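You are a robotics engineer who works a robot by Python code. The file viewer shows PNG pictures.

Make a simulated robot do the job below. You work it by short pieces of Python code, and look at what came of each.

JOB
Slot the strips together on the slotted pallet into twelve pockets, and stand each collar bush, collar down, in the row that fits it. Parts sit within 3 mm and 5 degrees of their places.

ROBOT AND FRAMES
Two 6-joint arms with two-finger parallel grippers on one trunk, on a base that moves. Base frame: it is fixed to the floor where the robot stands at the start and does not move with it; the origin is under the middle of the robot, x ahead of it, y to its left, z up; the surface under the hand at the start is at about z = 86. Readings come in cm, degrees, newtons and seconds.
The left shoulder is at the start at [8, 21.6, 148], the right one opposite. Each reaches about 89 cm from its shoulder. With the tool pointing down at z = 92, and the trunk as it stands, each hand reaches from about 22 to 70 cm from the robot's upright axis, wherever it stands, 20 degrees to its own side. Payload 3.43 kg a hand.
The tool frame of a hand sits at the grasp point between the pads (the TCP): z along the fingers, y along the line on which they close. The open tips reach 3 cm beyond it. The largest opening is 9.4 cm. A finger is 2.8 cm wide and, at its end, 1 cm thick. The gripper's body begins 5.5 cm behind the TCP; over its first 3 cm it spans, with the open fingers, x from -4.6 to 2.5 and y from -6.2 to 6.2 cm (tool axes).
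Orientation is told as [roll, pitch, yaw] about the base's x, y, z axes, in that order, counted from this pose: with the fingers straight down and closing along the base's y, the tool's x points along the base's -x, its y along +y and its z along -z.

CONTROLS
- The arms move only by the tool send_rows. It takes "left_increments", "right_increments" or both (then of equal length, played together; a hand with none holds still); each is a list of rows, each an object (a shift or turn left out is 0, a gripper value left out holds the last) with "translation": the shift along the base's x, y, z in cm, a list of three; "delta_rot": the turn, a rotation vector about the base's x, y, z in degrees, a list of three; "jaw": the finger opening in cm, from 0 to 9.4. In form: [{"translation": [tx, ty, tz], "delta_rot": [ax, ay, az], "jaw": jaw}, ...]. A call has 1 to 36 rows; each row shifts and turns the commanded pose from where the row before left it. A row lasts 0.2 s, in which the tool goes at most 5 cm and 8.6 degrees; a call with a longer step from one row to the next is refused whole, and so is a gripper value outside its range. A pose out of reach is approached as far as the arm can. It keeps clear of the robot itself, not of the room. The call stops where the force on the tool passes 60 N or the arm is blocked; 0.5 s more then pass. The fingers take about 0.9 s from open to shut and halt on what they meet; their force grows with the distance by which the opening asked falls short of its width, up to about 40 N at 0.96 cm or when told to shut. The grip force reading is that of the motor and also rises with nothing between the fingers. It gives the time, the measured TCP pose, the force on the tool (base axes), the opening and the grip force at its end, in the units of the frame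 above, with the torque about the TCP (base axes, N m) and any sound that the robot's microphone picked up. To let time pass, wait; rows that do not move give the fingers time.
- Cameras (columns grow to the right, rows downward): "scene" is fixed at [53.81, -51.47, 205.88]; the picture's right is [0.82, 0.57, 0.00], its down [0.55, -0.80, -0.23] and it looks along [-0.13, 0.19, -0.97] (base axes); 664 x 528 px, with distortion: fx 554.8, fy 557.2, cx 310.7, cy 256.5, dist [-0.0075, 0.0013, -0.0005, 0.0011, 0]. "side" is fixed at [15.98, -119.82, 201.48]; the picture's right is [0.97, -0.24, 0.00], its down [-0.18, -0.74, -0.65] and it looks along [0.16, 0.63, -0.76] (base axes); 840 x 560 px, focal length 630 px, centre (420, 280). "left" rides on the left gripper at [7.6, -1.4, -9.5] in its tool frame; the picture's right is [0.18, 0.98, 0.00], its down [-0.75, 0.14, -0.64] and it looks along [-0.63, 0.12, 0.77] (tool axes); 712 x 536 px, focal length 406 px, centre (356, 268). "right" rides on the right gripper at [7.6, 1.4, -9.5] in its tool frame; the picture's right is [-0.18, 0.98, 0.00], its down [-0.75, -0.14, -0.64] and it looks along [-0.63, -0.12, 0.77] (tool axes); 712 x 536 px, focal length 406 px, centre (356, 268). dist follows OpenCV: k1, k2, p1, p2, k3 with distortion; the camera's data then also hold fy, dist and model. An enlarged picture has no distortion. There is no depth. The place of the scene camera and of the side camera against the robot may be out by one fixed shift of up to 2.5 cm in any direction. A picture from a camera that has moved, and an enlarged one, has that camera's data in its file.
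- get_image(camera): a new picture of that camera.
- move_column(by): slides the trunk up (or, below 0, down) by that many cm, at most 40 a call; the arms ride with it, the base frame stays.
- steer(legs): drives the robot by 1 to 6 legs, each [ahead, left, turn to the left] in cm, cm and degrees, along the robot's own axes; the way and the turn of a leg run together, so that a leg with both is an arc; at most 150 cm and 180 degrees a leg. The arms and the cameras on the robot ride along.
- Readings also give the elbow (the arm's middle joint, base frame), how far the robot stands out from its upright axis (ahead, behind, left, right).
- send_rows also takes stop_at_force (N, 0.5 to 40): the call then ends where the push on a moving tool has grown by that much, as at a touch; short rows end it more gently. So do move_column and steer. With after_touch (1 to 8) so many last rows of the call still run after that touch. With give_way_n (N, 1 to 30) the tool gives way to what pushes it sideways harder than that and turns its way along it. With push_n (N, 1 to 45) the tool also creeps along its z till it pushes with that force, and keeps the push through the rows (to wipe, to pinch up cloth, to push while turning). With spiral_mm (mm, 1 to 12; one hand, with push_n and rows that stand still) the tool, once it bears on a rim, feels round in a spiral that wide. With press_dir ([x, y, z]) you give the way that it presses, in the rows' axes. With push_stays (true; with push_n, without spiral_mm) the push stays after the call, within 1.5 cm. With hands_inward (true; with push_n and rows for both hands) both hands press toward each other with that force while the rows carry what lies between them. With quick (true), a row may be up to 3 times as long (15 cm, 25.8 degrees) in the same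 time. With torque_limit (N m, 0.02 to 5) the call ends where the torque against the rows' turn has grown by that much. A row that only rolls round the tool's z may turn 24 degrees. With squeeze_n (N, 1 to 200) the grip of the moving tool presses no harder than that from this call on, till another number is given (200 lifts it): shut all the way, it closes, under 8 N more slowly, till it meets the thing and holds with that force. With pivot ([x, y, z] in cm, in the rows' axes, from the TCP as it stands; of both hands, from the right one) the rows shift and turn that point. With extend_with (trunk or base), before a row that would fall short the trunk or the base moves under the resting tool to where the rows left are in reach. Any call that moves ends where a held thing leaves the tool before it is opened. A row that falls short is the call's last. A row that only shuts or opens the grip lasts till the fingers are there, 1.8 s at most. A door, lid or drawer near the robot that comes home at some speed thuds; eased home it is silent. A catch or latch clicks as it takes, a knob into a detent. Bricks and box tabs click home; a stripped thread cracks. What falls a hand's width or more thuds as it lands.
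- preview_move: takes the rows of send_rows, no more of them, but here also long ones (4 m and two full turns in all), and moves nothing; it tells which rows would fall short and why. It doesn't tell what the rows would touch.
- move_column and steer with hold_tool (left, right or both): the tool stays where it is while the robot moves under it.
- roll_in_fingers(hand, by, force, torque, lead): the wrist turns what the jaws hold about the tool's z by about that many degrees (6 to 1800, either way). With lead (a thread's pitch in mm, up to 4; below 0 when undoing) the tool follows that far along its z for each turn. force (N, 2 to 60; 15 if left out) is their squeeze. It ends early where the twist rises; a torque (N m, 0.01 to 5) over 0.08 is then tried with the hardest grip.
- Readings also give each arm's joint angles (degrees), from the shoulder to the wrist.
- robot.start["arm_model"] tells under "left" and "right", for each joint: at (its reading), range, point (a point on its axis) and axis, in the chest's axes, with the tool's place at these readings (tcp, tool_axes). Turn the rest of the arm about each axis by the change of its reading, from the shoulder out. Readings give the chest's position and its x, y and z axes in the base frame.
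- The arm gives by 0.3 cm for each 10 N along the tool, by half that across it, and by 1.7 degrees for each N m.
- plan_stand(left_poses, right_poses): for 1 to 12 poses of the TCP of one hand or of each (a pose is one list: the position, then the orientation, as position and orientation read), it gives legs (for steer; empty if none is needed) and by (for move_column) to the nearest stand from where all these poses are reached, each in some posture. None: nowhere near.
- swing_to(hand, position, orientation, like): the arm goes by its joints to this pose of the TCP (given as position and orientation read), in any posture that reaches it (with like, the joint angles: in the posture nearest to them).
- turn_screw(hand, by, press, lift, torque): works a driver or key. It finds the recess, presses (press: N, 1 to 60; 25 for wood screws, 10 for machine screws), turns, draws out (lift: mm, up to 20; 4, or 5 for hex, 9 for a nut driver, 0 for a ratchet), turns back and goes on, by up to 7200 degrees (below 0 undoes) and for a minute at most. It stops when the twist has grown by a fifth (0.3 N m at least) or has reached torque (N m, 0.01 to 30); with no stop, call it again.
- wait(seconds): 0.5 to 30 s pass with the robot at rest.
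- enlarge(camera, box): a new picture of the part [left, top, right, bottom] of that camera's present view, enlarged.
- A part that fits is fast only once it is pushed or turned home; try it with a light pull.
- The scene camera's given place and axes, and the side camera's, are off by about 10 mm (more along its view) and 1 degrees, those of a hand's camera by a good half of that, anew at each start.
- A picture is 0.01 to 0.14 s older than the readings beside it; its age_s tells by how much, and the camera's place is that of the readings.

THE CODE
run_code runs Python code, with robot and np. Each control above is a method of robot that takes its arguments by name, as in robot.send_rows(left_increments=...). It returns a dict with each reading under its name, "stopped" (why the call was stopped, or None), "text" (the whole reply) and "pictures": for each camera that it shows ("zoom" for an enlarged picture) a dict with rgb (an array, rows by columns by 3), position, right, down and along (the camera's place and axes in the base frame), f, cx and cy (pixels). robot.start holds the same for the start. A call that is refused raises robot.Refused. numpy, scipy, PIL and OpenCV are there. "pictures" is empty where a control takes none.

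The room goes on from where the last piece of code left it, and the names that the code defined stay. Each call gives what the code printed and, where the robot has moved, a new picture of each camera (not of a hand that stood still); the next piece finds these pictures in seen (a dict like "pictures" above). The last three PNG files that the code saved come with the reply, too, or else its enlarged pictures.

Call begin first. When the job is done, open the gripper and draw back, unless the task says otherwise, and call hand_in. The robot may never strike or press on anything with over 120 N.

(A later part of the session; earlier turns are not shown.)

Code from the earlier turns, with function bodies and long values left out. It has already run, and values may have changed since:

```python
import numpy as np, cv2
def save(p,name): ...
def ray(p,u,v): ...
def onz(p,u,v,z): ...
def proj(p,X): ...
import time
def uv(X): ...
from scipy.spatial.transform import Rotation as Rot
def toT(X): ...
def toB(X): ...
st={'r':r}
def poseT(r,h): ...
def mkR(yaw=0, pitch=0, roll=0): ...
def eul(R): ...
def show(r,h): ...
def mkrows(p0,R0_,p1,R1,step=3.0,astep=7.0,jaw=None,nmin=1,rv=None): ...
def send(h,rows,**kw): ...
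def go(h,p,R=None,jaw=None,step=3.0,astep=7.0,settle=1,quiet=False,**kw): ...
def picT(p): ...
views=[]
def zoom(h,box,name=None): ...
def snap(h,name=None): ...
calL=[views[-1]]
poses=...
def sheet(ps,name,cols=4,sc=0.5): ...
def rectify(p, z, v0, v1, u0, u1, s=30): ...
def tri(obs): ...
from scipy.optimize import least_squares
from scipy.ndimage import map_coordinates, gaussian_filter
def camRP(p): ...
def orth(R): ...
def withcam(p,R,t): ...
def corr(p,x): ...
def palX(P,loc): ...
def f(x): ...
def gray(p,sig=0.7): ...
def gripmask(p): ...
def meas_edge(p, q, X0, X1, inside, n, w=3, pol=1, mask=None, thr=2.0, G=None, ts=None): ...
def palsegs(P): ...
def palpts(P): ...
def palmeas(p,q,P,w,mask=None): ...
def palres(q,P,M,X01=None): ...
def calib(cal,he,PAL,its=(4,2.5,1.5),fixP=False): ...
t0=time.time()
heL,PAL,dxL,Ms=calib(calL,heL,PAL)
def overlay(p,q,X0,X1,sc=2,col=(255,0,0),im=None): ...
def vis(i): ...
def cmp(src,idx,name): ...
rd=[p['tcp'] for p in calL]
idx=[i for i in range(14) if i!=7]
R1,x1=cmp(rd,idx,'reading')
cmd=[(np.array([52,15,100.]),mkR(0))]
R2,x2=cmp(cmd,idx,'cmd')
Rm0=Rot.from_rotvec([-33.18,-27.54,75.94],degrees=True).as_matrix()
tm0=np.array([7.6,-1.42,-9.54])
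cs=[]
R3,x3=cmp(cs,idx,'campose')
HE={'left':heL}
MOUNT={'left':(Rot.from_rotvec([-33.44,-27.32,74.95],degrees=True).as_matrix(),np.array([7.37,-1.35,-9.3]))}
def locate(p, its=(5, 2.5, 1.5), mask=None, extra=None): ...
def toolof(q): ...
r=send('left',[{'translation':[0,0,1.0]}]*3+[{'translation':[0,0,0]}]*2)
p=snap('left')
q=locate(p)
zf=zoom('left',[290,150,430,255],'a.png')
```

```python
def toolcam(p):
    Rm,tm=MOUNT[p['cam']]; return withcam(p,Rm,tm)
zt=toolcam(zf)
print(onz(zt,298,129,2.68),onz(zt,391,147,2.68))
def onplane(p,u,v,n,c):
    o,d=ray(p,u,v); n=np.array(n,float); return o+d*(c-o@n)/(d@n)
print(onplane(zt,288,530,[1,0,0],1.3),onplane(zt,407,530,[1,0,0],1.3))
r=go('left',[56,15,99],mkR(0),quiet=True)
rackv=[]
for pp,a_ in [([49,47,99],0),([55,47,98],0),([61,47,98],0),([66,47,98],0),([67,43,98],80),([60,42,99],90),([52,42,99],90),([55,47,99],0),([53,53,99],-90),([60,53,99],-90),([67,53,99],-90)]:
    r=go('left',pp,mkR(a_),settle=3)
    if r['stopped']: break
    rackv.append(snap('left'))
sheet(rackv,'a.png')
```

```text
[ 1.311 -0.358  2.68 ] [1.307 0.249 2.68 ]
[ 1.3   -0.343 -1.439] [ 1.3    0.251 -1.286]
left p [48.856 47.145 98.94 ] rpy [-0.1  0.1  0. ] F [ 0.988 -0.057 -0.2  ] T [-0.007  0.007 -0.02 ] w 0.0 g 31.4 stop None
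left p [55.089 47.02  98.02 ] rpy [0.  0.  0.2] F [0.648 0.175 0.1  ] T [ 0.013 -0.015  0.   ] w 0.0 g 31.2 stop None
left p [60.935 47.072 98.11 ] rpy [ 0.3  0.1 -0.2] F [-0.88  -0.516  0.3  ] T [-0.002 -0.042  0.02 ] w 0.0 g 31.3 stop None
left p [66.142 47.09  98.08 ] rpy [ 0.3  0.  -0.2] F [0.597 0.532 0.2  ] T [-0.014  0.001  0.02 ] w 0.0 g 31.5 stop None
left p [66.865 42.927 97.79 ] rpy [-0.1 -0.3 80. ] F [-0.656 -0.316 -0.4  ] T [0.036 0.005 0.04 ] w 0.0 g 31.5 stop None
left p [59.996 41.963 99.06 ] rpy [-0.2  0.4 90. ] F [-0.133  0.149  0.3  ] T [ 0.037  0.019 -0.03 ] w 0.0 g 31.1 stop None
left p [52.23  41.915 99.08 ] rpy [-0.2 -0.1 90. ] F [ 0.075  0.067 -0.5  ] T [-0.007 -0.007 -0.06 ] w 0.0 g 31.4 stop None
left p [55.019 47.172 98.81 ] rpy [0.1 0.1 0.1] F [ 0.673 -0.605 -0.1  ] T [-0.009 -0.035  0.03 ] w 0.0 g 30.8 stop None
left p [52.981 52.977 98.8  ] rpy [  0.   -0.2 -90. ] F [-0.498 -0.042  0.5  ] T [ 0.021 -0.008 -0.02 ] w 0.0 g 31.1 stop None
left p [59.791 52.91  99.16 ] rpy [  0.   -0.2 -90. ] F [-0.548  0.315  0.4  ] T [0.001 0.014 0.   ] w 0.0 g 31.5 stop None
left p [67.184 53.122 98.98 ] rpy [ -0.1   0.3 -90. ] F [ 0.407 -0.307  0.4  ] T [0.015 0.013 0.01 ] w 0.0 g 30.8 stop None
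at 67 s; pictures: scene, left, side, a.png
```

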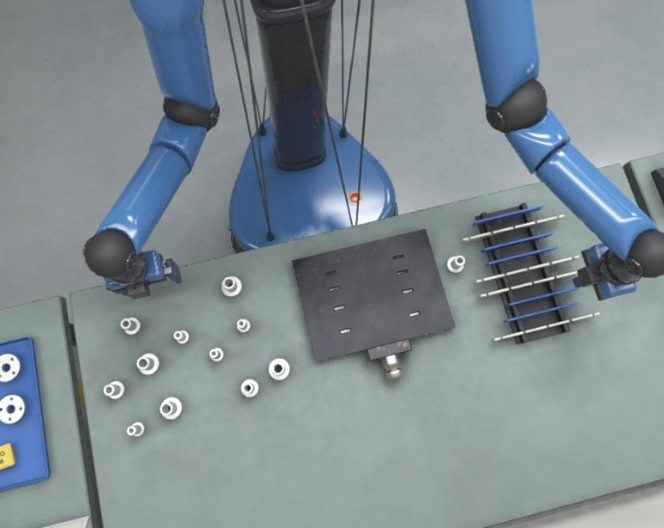

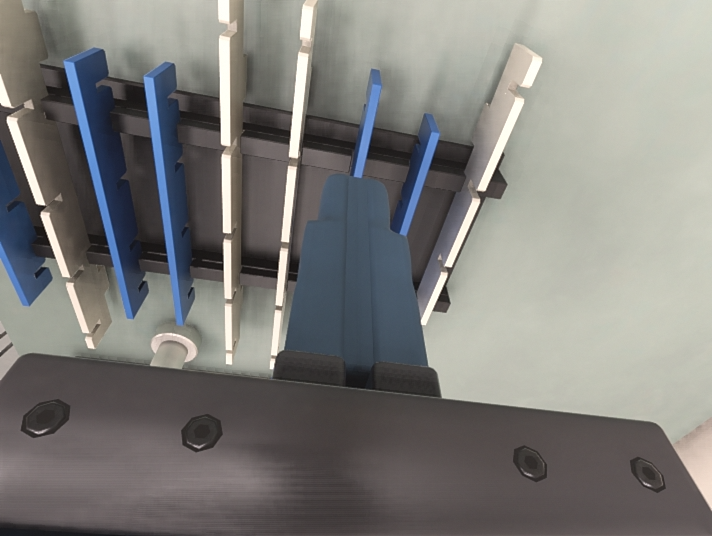

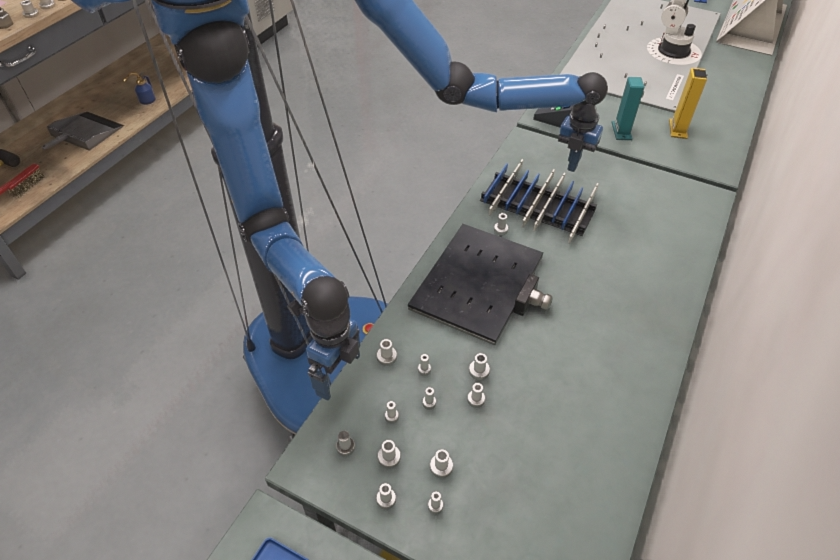

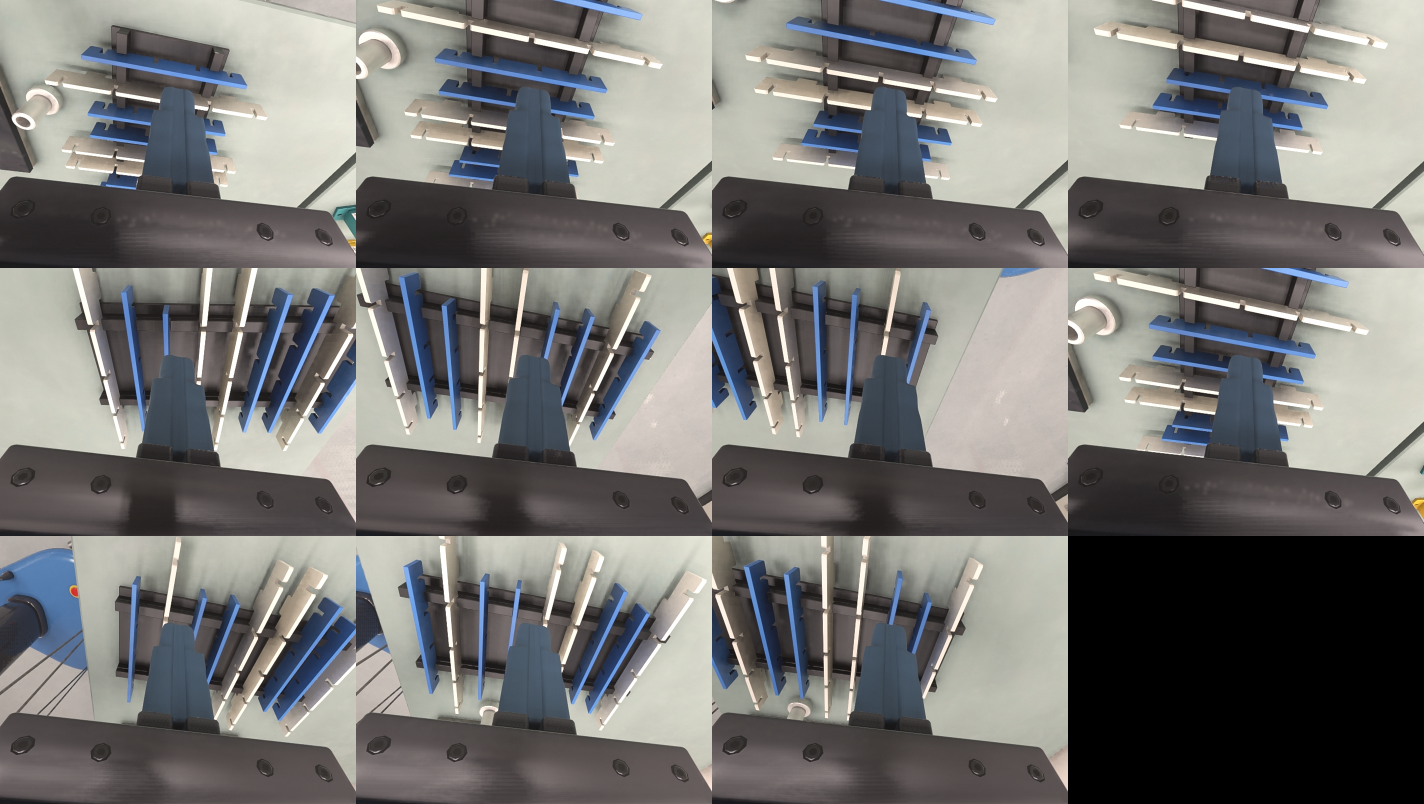

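```python
rq=[corr(p,heL) for p in rackv]
def bluemask(im):
    im=im.astype(float); return ((im[...,2]>150)&(im[...,2]-im[...,0]>60)).astype(float)
for z in np.arange(89.5,92.6,0.25):
    ms=[bluemask(rectify(q,z,46,78,33,62,10)) for q in rq]
    t=np.sum(ms,0); print(z,(t**2).sum()/t.sum())
```

```text
89.5 2.436103699573892
89.75 2.9806406628112057
90.0 3.9218573046432614
90.25 5.493242072431121
90.5 6.172604696847933
90.75 4.547896232468604
91.0 3.167295716172863
91.25 2.4300939831411683
91.5 1.9706613625062157
91.75 1.6911080431559034
92.0 1.5793132504739835
92.25 1.5126200944471584
92.5 1.4683068990640586
at 67 s; pictures: none, as the robot has not moved
```

```python
from scipy.ndimage import label
def mosaic(ps,z,v0,v1,u0,u1,s):
    ims=[]
    for q in ps:
        qq=dict(q); im=q['rgb'].copy(); 
        H,W=im.shape[:2]
        m=np.zeros((H,W),np.uint8)
        cv2.fillPoly(m,[np.array([(0,345),(270,360),(280,340),(295,215),(320,168),(395,172),(415,230),(445,385),(712,410),(712,536),(0,536)],np.int32)],1)
        im=np.maximum(im,1); im[m>0]=0; qq['rgb']=im
        t=rectify(qq,z,v0,v1,u0,u1,s).astype(float); t[cv2.erode((t.sum(2)>0).astype(np.uint8),np.ones((9,9),np.uint8))==0]=np.nan; ims.append(t)
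    return np.nan_to_num(np.nanmedian(ims,0)).astype(np.uint8)
import warnings; warnings.filterwarnings('ignore')
m=mosaic(rq,90.45,46,78,32,62,30); save(m,'a.png')
bm=bluemask(m); L,n=label(bm)
for k in range(1,n+1):
    yy,xx=np.nonzero(L==k)
    if len(yy)<500: continue
    v=78-yy/30; u=62-xx/30
    print(len(yy),v.mean(),u.min(),u.max(),np.degrees(np.arctan(np.polyfit(u,v,1)[0])))
```

```text
6474 70.990999897024 39.06666666666666 54.53333333333333 -0.5530253584637908
6154 67.92004116563753 40.46666666666667 55.93333333333334 -0.6958971553412271
6002 58.53836498944797 38.93333333333334 54.333333333333336 -0.7543083206160655
6156 55.428351743556426 38.86666666666667 54.333333333333336 -0.8554558306818466
6231 49.23013427486225 38.9 54.2 -0.6620436454519409
at 67 s; pictures: a.png
```

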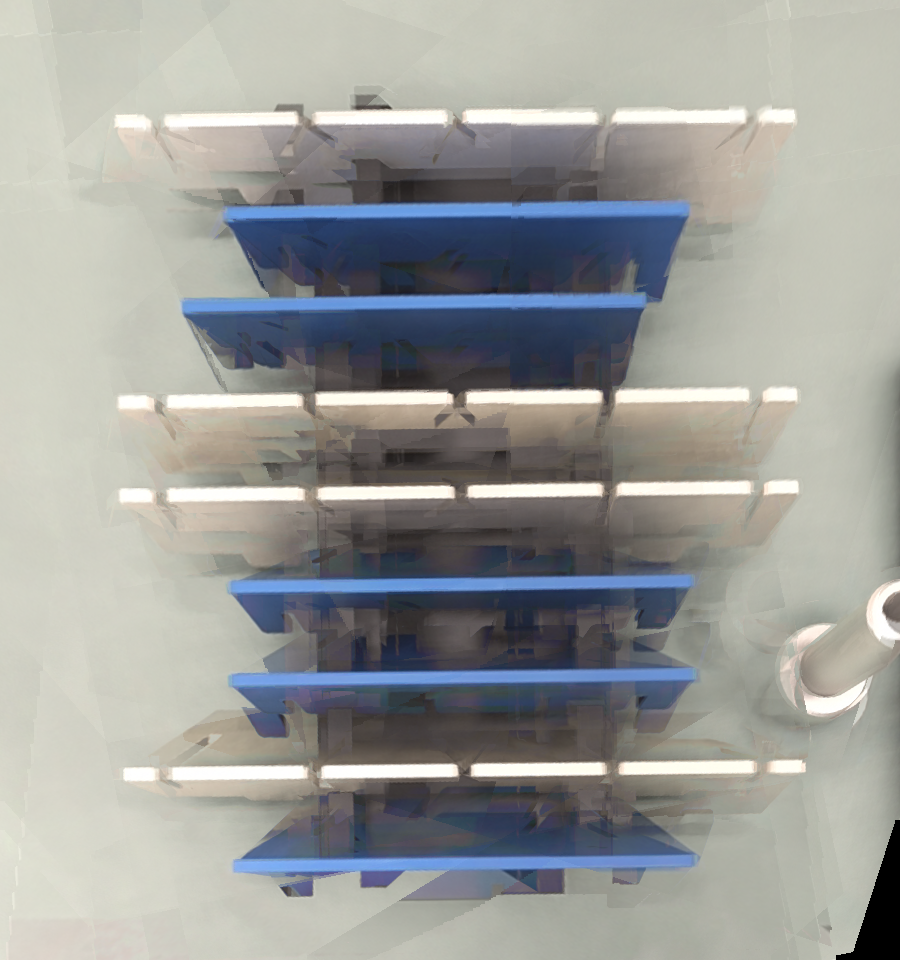

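```python
yawR=0.72
eu=np.array([-np.sin(np.radians(yawR)),np.cos(np.radians(yawR)),0]); ev=np.array([np.cos(np.radians(yawR)),np.sin(np.radians(yawR)),0])
rack={'B0':(49.23,46.55),'W0':(52.35,46.55),'B1':(55.43,46.6),'B2':(58.54,46.63),'W1':(61.66,46.7),'W2':(64.78,46.72),'B3':(67.92,48.2),'B4':(70.99,46.8),'W3':(74.08,46.82)}
def rectplane(p,O,ex,ez,x0,x1,z0,z1,s):
    xs=np.arange(x0,x1,1/s)+.5/s; zs=np.arange(z1,z0,-1/s)-.5/s
    Z,X=np.meshgrid(zs,xs,indexing='ij')
    P=proj(p,O+X.reshape(-1,1)*ex+Z.reshape(-1,1)*ez).astype(np.float32).reshape(*Z.shape,2)
    return cv2.remap(p['rgb'],P[...,0]-0.5,P[...,1]-0.5,cv2.INTER_CUBIC)
v0=corr(views[0],heL); v1=corr(views[1],heL)
use={'B0':v1,'B1':v1,'B2':v0,'B3':v0,'B4':v0,'W1':v0,'W2':v0,'W3':v0}
ims=[]
for k,q in use.items():
    O=np.array([*rack[k],90.45])-0.2*ev
    im=rectplane(q,O,eu,np.array([0,0,1.]),-12,12,-4.2,0.6,50).copy()
    for x in range(-12,13): cv2.line(im,((x+12)*50,0),((x+12)*50,10 if x else 25),(255,0,0),1)
    for zz_ in range(0,5): cv2.line(im,(0,30+zz_*50),(15,30+zz_*50),(255,0,0),1)
    cv2.putText(im,k,(20,200),0,1,(255,0,0),2)
    ims.append(im)
save(np.vstack(ims[:5]),'a.png'); save(np.vstack(ims[5:]),'b.png')
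```

```text
at 67 s; pictures: a.png, b.png
```

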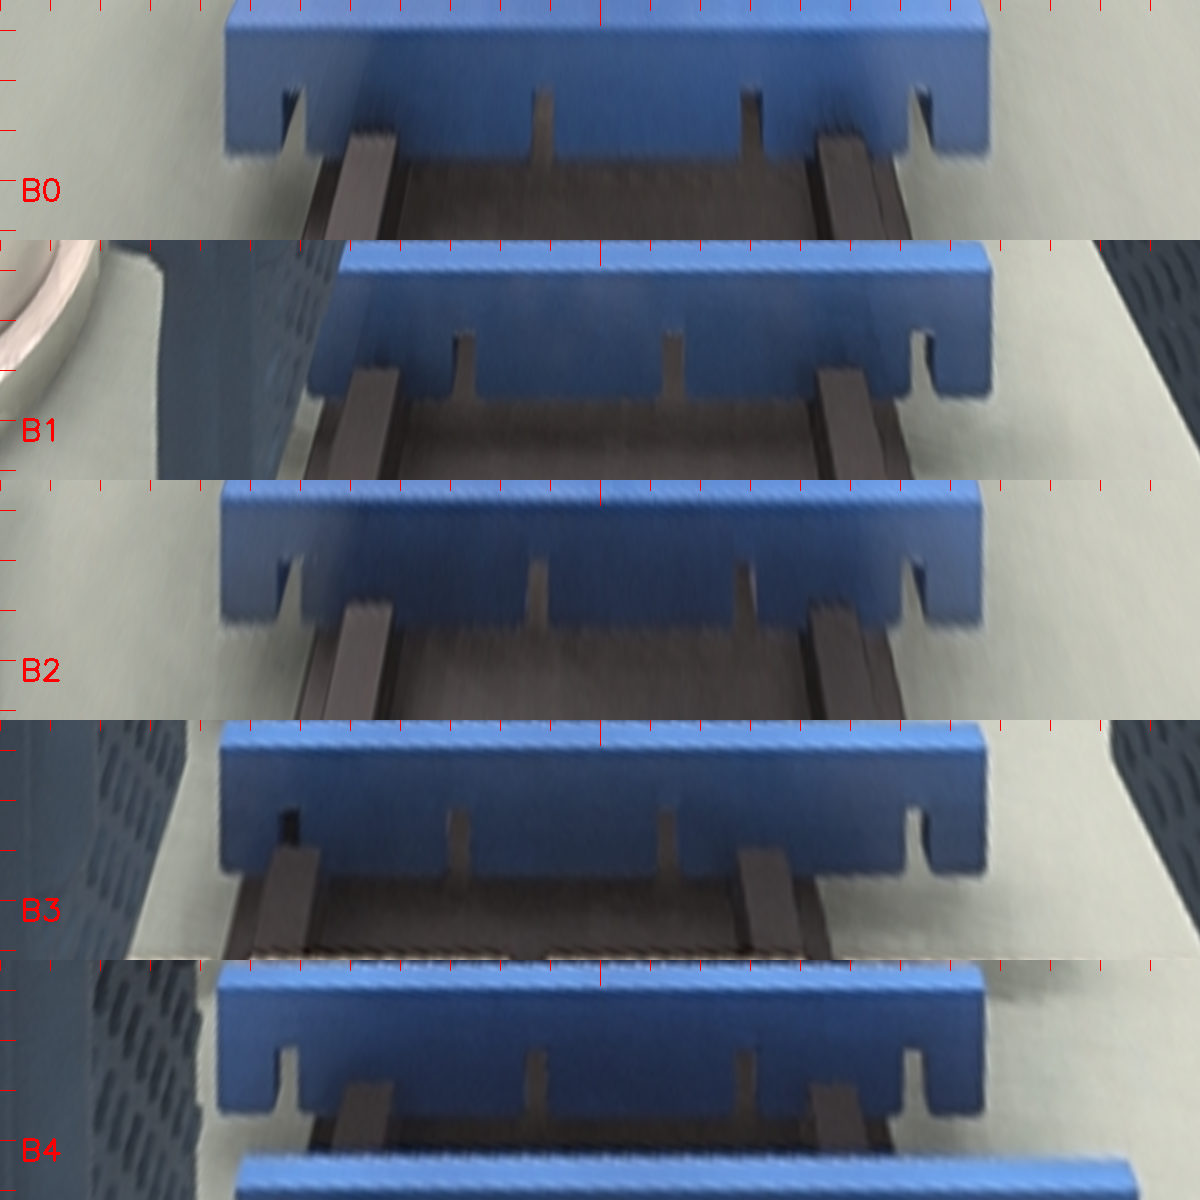

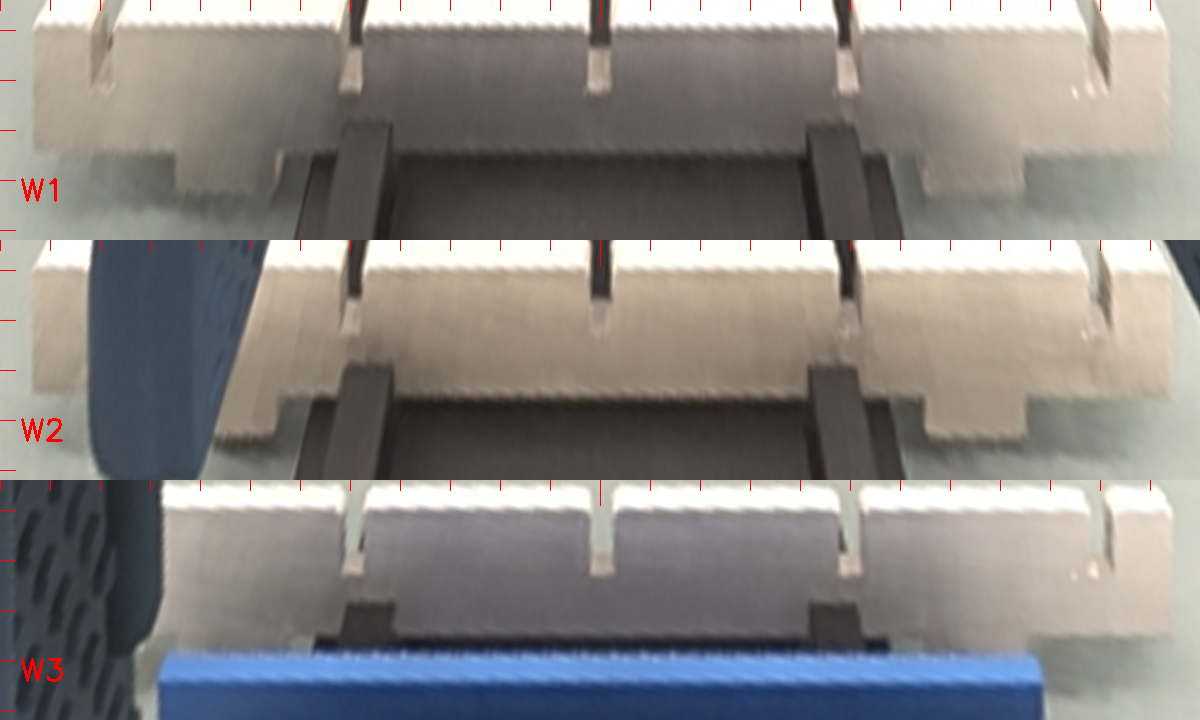

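```python
def calib(cal,he,PAL,its=(2.5,1.5),free=(0,1,2,3)):
    dx=np.zeros((len(cal),6)); P=PAL.copy(); free=list(free); nf=len(free)
    def mk(y):
        P_=PAL.copy(); P_[free]=y; return P_
    for w in its:
        Ms=[palmeas(p,corr(corr(p,he),dx[i]),P,w) for i,p in enumerate(cal)]
        def f(x):
            he_=x[:6]; P_=mk(x[6:6+nf]); d=x[6+nf:].reshape(-1,6); X01=palpts(P_)[:2]
            res=np.concatenate([palres(corr(corr(p,he_),d[i]),P_,Ms[i],X01)/0.3 for i,p in enumerate(cal)])
            res=np.sign(res)*np.sqrt(2*np.log1p(res**2/2))
            return np.r_[res,(d[:,:3]/0.07).ravel(),(d[:,3:]/0.06).ravel(),he_[:3]/0.7,he_[3:]/0.6,(P_-PAL)[free]*np.array([0.01 if k!=2 else 30 for k in free])]
        s=least_squares(f,np.r_[he,P[free],dx.ravel()],max_nfev=15)
        he=s.x[:6]; P=mk(s.x[6:6+nf]); dx=s.x[6+nf:].reshape(-1,6)
        print(w,sum(len(m) for m in Ms),np.median(np.abs(np.concatenate([palres(corr(corr(p,he),dx[i]),P,Ms[i]) for i,p in enumerate(cal)]))))
    return he,P,dx,Ms
calL2=[p for i,p in enumerate(calL) if i!=7]+views[17:20]
print([ (p['tcp'][0]) for p in views[16:21]])
P0=PAL.copy(); P0[6]=7.5; P0[7:11]=[-6.3,-2.9,1.3,6.3]
heL,PAL,dxL,Ms=calib(calL2,heL,P0,free=(0,1,2,3,4,5,11,12))
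print(heL,PAL); print(dxL.std(0))
def fitmount(cal,he,dx):
    Rs=[];ts=[]
    for p,d in zip(cal,dx):
        R,t=camRP(corr(corr(p,he),d)); pt,Rt=p['tcp']; Rs.append(Rt.T@R); ts.append((t-pt)@Rt)
    print(np.std(ts,0))
    return Rot.from_matrix(Rs).mean().as_matrix(),np.mean(ts,0)
HE['left']=heL; MOUNT['left']=fitmount(calL2,heL,dxL); print(Rot.from_matrix(MOUNT['left'][0]).as_rotvec(degrees=True),MOUNT['left'][1])
q=locate(views[18]); print(views[18]['tcp'][0],toolof(q)[0]-[0,0,PAL[2]])
zt=toolcam(zf)
print(onz(zt,298,129,2.68),onz(zt,391,147,2.68))
r=go('left',[52.35,46.55,95],mkR(-90+yawR),jaw=1.8,settle=3)
p=snap('left'); z=zoom('left',[240,0,480,180],'a.png')
```

```text
[array([56.145, 14.987, 99.84 ]), array([56.461, 13.701, 93.07 ]), array([56.392, 13.613, 91.2  ]), array([56.44 , 13.709, 94.25 ]), array([48.856, 47.145, 98.94 ])]
2.5 1402 0.09099001540793944
1.5 1579 0.08520902987243155
[-0.135  0.341 -0.47   0.157  0.049  0.327] [58.687 13.672 88.564  0.41  10.967 14.938  7.5   -6.3   -2.9    1.3    6.3    0.367  1.165]
[0.042 0.041 0.038 0.052 0.048 0.064]
[0.111 0.08  0.067]
[-33.388 -27.472  75.381] [ 7.387 -1.202 -9.323]
[56.392 13.613 91.2  ] [56.404 13.719  2.631]
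[ 1.306 -0.251  2.68 ] [1.297 0.357 2.68 ]
left p [52.228 46.667 95.16 ] rpy [  0.1   0.  -89.4] F [ 0.2   -0.224 -0.1  ] T [-0.008 -0.021  0.   ] w 1.81 g 0.0 stop None
at 70 s; pictures: scene, left, side, a.png
```

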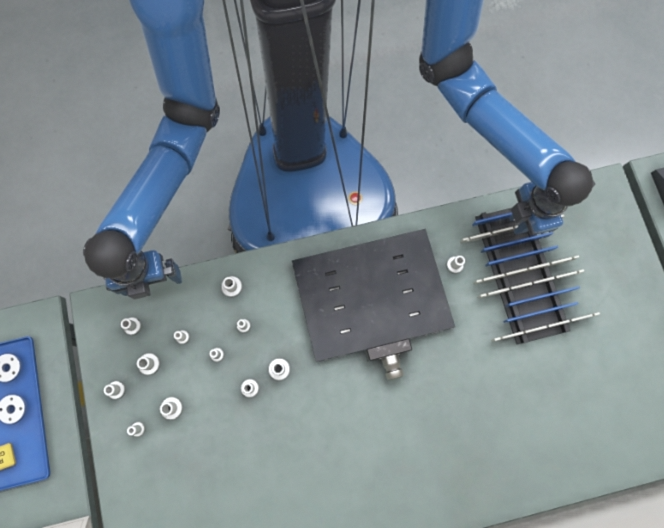

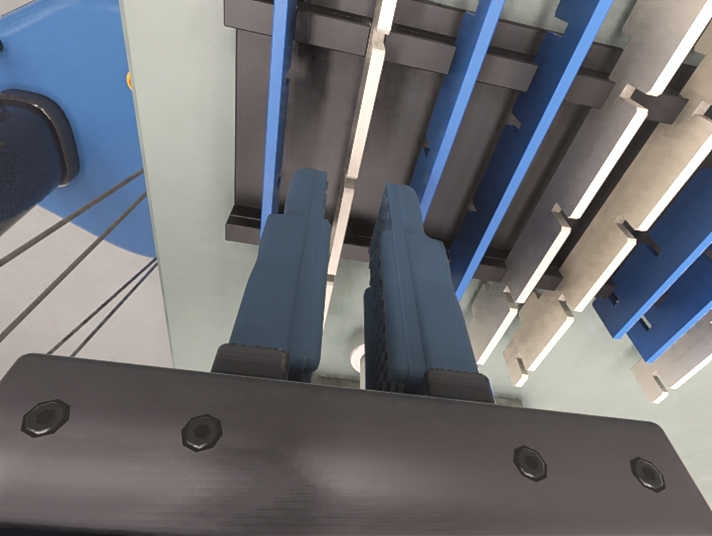

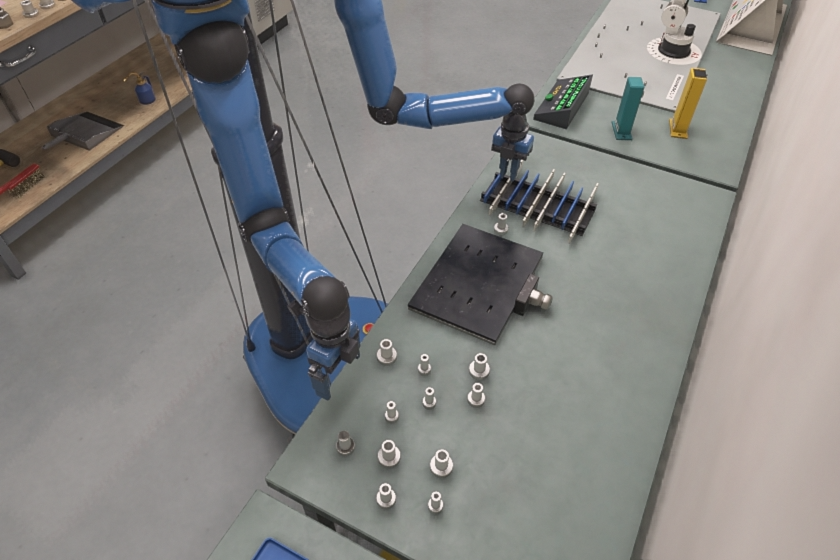

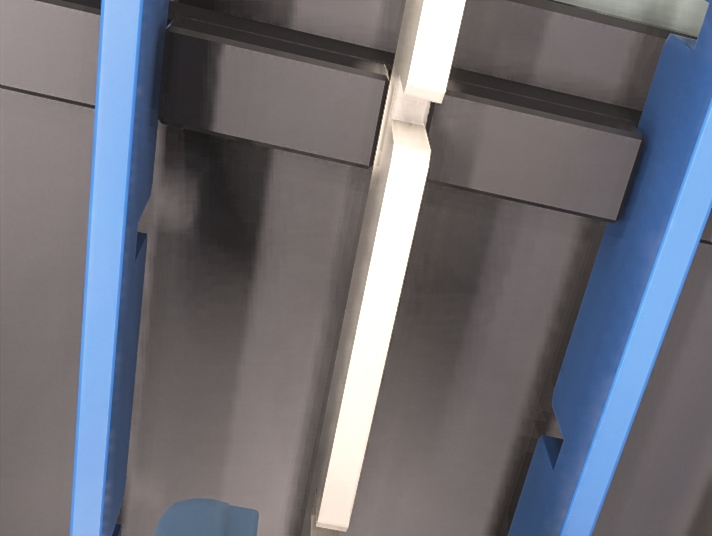

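```python
TIP=2.64
def strip_frame(S_):
    # S_: x,y,z,yaw(deg) in a z-up frame; local x along the strip
    c,s=np.cos(np.radians(S_[3])),np.sin(np.radians(S_[3]))
    return np.array(S_[:3],float),np.array([[c,-s,0],[s,c,0],[0,0,1]])
CH=0.12
def stripsegs(kind):
    sg=[]
    if kind=='W':
        b=[-11.3,-10.225-CH,-9.775+CH,-5.225-CH,-4.775+CH,-.225-CH,.225+CH,4.775-CH,5.225+CH,9.775-CH,10.225+CH,11.3]
        for i in range(0,12,2):
            for sy in(-1,1): sg.append(([b[i]+.1,sy*.2,0],[b[i+1]-.1,sy*.2,0],[0,-sy,0],max(2,int((b[i+1]-b[i])*4)),'l'))
        for n_ in(-10,-5,0,5,10):
            for sx in(-1,1): sg.append(([n_+sx*.225,-.1,-CH],[n_+sx*.225,.1,-CH],[sx,0,0],3,'x'))
    else:
        for sy in(-1,1): sg.append(([-7.5,sy*.2,0],[7.5,sy*.2,0],[0,-sy,0],60,'l'))
        for sx in(-1,1): sg.append(([sx*7.6,-.1,0],[sx*7.6,.1,0],[-sx,0,0],3,'x'))
    return sg
def strippts(kind,S_):
    O,R=strip_frame(S_); sg=stripsegs(kind)
    return np.array([s[0] for s in sg])@R.T+O,np.array([s[1] for s in sg])@R.T+O,np.array([s[2] for s in sg])@R.T,sg
def uptool(p):
    # camera in a z-up tool frame: x toward the camera side, z up
    F=np.diag([1.,-1,-1]); Rm,tm=MOUNT[p['cam']]; return withcam(p,F@Rm,F@tm)
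def fitstrip(ps,qs,kind,S0,xr=(-99,99),its=(0.25,0.08,0.04),free=(0,1,3),prior=(0.5,0.5,0.5,2)):
    S_=np.array(S0,float); free=list(free)
    for wi,wc in enumerate(its):
        X0,X1,IN,sg=strippts(kind,S_); Ms=[]
        for p,q in zip(ps,qs):
            im=p['rgb'].astype(float)
            G=gaussian_filter(im.mean(2) if kind=='W' else im[...,1]*.5+im[...,2]*.5,0.8)
            L=[]
            for j,s_ in enumerate(sg):
                ts=[t for t in (np.arange(s_[3])+.5)/s_[3] if xr[0]<s_[0][0]+t*(s_[1][0]-s_[0][0])<xr[1]]
                if not ts: continue
                dist=np.linalg.norm((X0[j]+X1[j])/2-q['position'])
                w=max(2,wc*q['f']/dist)
                m=meas_edge(p,q,X0[j],X1[j],IN[j],0,w,-1,None,4,G,ts)
                L+=[(j,t,*px,*nn,dist/q['f']/0.01) for t,px,nn,g in m]
            Ms.append(np.array(L).reshape(-1,7))
        def f(x):
            T=S_.copy(); T[free]=x; X01=strippts(kind,T)[:2]
            res=np.concatenate([palres(q,None,M,X01) for q,M in zip(qs,Ms) if len(M)])
            if wi==0: res=res/4
            return np.r_[np.sign(res)*np.sqrt(2*np.log1p(res**2/2)),((T-S0)/prior)[free]]
        s=least_squares(f,S_[free]); S_[free]=s.x
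    X01=strippts(kind,S_)[:2]
    res=np.concatenate([palres(q,None,M,X01) for q,M in zip(qs,Ms) if len(M)])*0.01
    isx=np.concatenate([[sg[int(j)][4]=='x' for j in M[:,0]] for M in Ms if len(M)]).astype(bool)
    info='n=%d nx=%d med=%.4f xres=%s'%(len(res),isx.sum(),np.median(np.abs(res)),np.round(res[isx],2))
    return S_,info
q=uptool(z); h=90.45-95.14
S_,info=fitstrip([z],[q],'W',[0,0,h,0],xr=(0.5,6)); print(S_,info)
S2,info=fitstrip([z,p],[q,uptool(p)],'W',S_,xr=(-5.5,6),its=(0.06,0.04),free=(0,1,2,3)); print(S2,info)
save(overlay(z,q,*strippts('W',S_)[:2],sc=2),'a.png')
save(overlay(p,uptool(p),*strippts('W',S2)[:2],sc=2),'b.png')
```

```text
[ 0.062 -0.055 -4.69  -0.169] n=41 nx=3 med=0.0033 xres=[-0.01  0.01 -0.  ]
[ 0.106 -0.034 -4.465 -0.171] n=119 nx=10 med=0.0030 xres=[-0.    0.01  0.   -0.01 -0.01 -0.01 -0.01 -0.01 -0.   -0.01]
at 70 s; pictures: a.png, b.png
```

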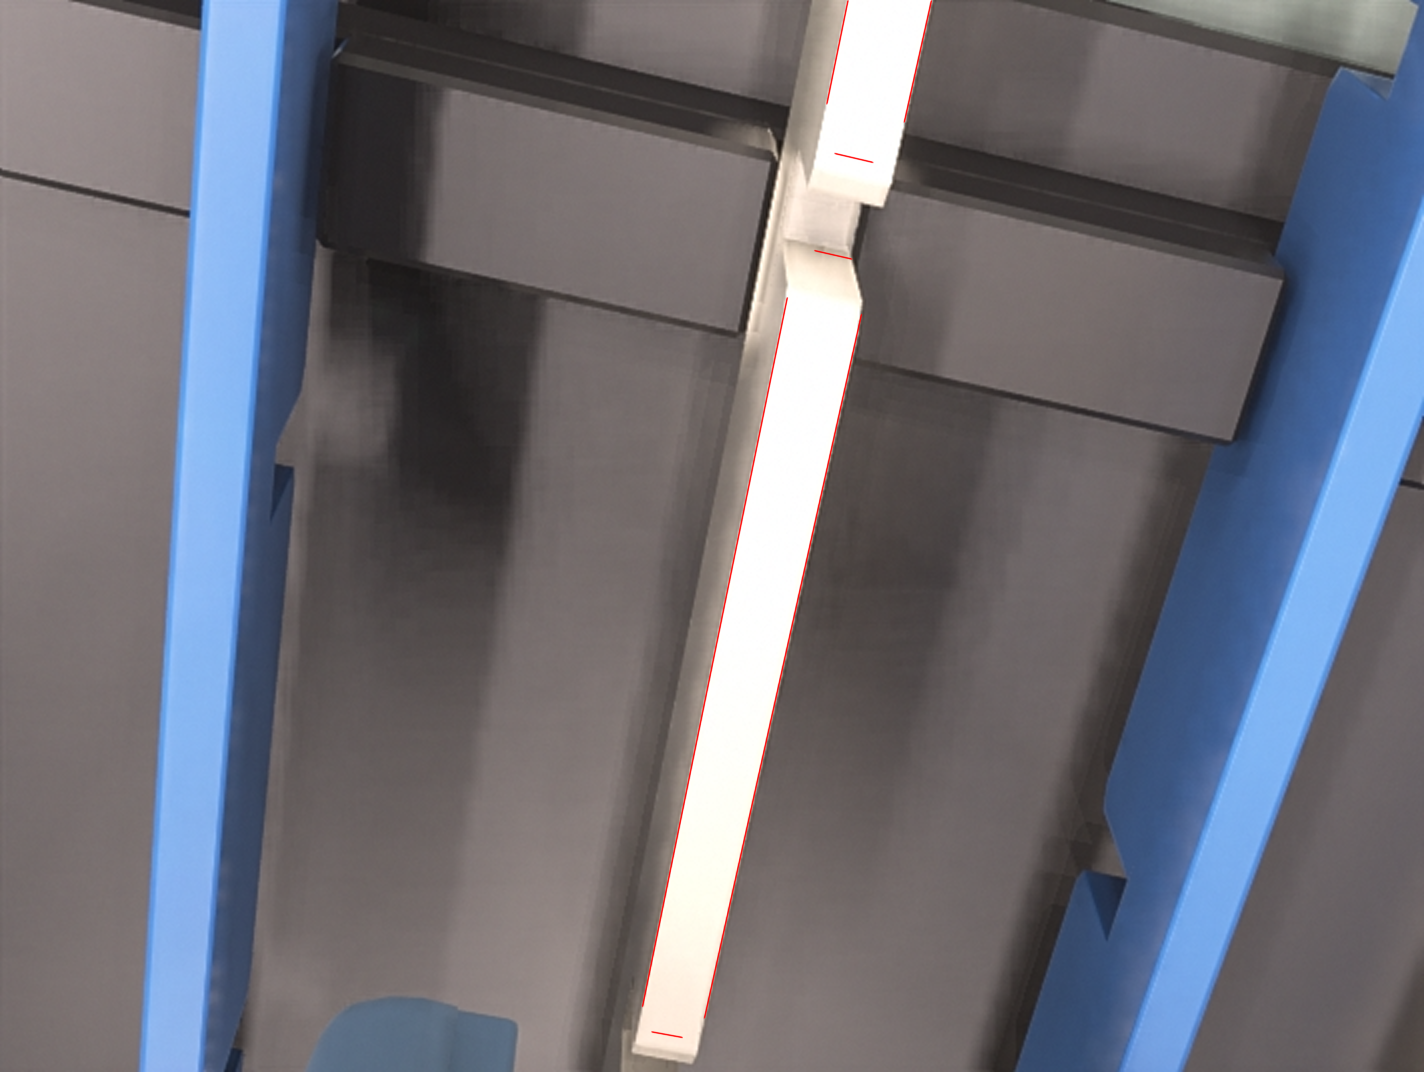

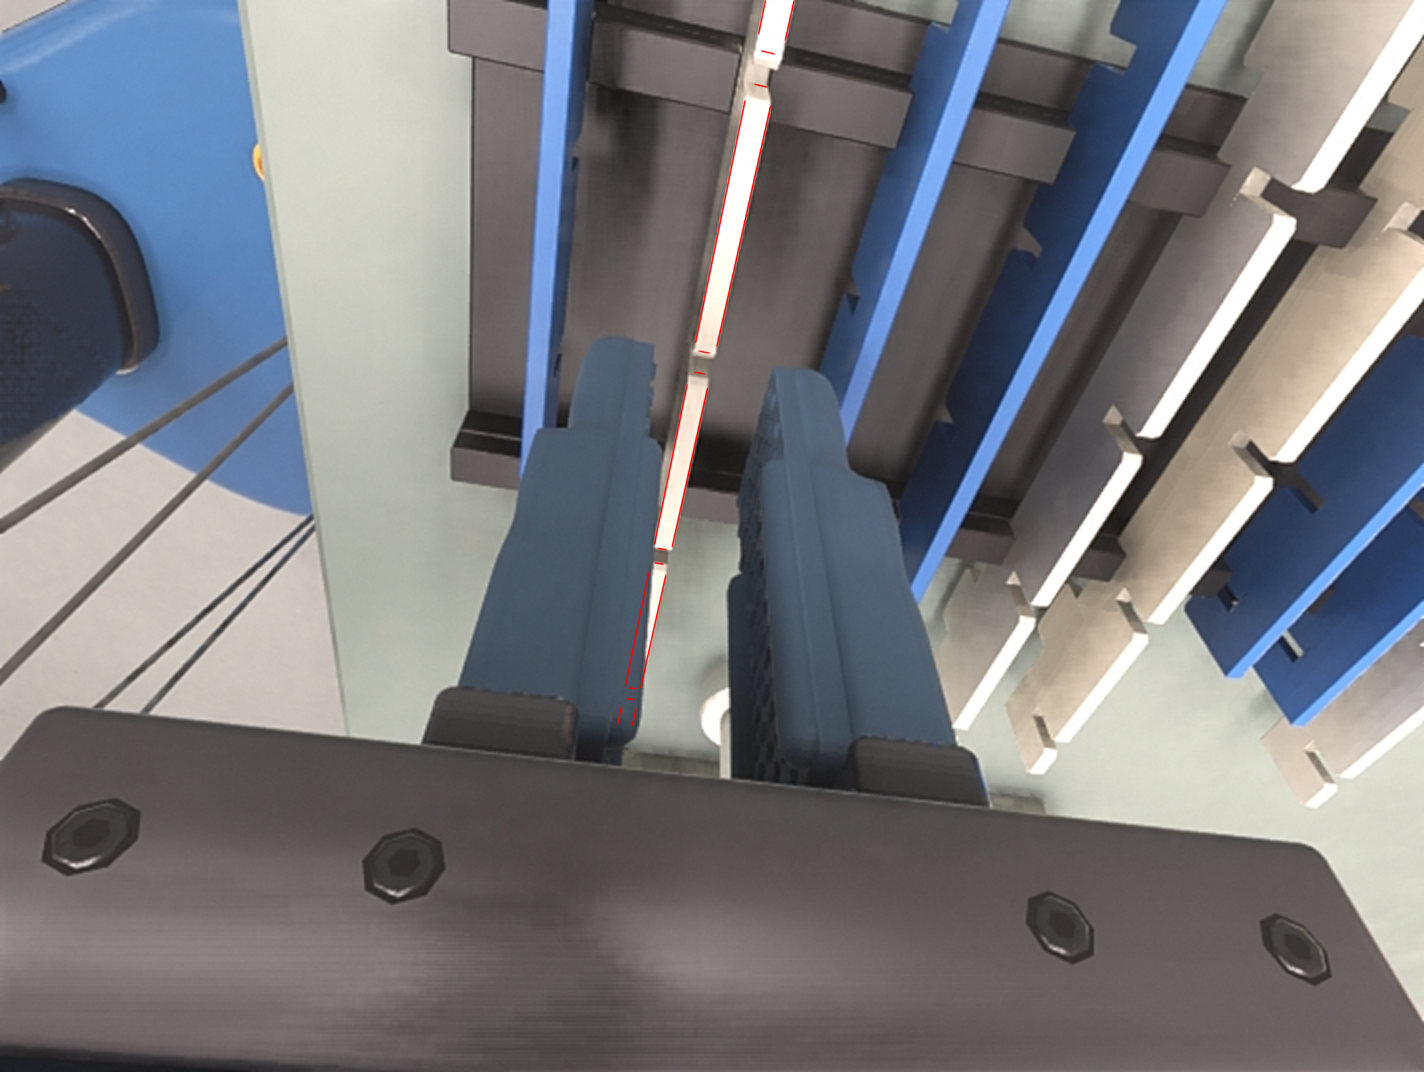

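```python
def stripsegs(kind):
    sg=[]
    if kind=='W':
        b=[-11.3,-10.225-CH,-9.775+CH,-5.225-CH,-4.775+CH,-.225-CH,.225+CH,4.775-CH,5.225+CH,9.775-CH,10.225+CH,11.3]
        for i in range(0,12,2):
            for sy in(-1,1): sg.append(([b[i]+.1,sy*.2,0],[b[i+1]-.1,sy*.2,0],[0,-sy,0],max(2,int((b[i+1]-b[i])*4)),'l'))
        for n_ in(-5,0,5):
            sg.append(([n_+.225,-.17,-CH],[n_+.225,.12,-CH],[1,0,0],5,'x'))
    else:
        for sy in(-1,1): sg.append(([-7.5,sy*.2,0],[7.5,sy*.2,0],[0,-sy,0],60,'l'))
        for sx in(-1,1): sg.append(([sx*7.6,-.1,0],[sx*7.6,.1,0],[-sx,0,0],3,'x'))
    return sg
S_,info=fitstrip([z],[q],'W',[0,0,h,0],xr=(0.5,6),its=(0.25,0.25,0.06,0.04)); print(S_,info)
S2,info=fitstrip([z,p],[q,uptool(p)],'W',S_,xr=(-5.5,6),its=(0.1,0.06,0.04),free=(0,1,2,3)); print(S2,info)
im=overlay(z,q,*strippts('W',S2)[:2],sc=2)
z4=zoom('left',[350,0,430,60])
sheet([im[:,500:1100],overlay(z4,uptool(z4),*strippts('W',S2)[:2],sc=1)],'a.png',2,1)
```

```text
[-0.118 -0.055 -4.69  -0.171] n=43 nx=5 med=0.0035 xres=[-0.01 -0.01  0.    0.    0.01]
[-0.119 -0.057 -4.715 -0.163] n=133 nx=23 med=0.0049 xres=[-0.   -0.   -0.   -0.02 -0.01 -0.    0.    0.    0.    0.   -0.   -0.    0.    0.01  0.01  0.01  0.01  0.01 -0.02 -0.01 -0.    0.01  0.02]
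at 70 s; pictures: a.png
```

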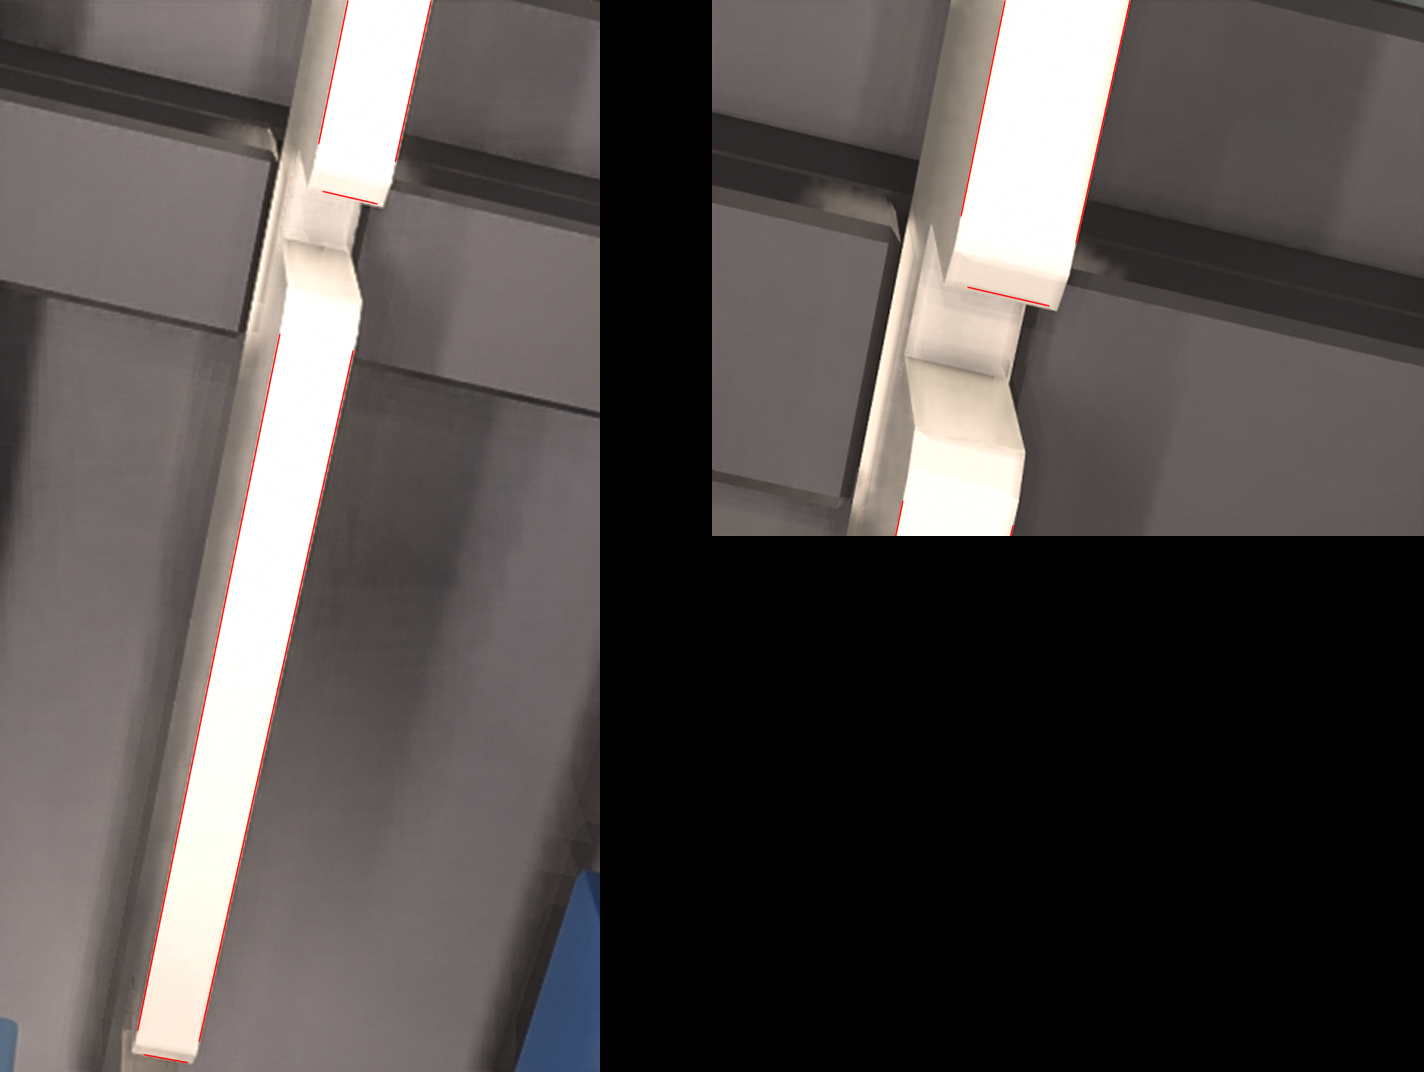

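```python
Z0={'translation':[0,0,0]}
def rel(h,d,rv=(0,0,0),step=1.0,astep=5,settle=2,jaw=None,quiet=False,**kw):
    d=np.array(d,float); rv=np.array(rv,float)
    n=int(max(1,np.ceil(np.linalg.norm(d)/step),np.ceil(np.linalg.norm(rv)/astep)))
    row={'translation':[float(x) for x in toB(d)/n],'delta_rot':[float(x) for x in toB(rv)/n]}
    if jaw is not None: row['jaw']=float(jaw)
    r=send(h,[row]*n+[Z0]*settle,**kw)
    if not quiet or r['stopped']: show(r,h)
    return r
def upR(h):
    return poseT(st['r'],h)[1]@np.diag([1.,-1,-1])
def jaw(h,w,n=2,**kw):
    r=send(h,[{'jaw':float(w)}]+[Z0]*n,**kw); show(r,h); return r
SEAM=-0.053
def seeW(z0,free=(0,1,3),S0=None,xr=(1.8,6),name=None):
    p=snap('left'); z=zoom('left',[260,0,480,170])
    if S0 is None: S0=[0,SEAM,z0,0]
    S_,info=fitstrip([z],[uptool(z)],'W',S0,xr=(1.8,6),its=(0.25,0.2,0.06,0.04))
    if xr[0]<1.5 or 2 in free: S_,info=fitstrip([z,p],[uptool(z),uptool(p)],'W',S_,xr=xr,its=(0.1,0.06,0.04),free=free)
    print('strip',S_,info)
    if name: save(overlay(z,uptool(z),*strippts('W',S_)[:2],sc=1),name)
    return S_,p,z
d=upR('left')@np.array([S2[0],S2[1]-SEAM,S2[2]+0.74])
r=rel('left',d,(0,0,S2[3]),step=0.5,stop_at_force=8)
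S3,p,z=seeW(-0.74,name='a.png')
```

```text
left p [52.213 46.413 90.93 ] rpy [  0.1   0.  -89.4] F [ 0.3   -0.938  0.1  ] T [-0.021  0.008 -0.01 ] w 1.81 g 0.1 stop None
strip [ 0.115 -0.03  -0.74  -0.196] n=26 nx=5 med=0.0061 xres=[-0.01 -0.01 -0.    0.02  0.02]
at 72 s; pictures: scene, left, side, a.png
```

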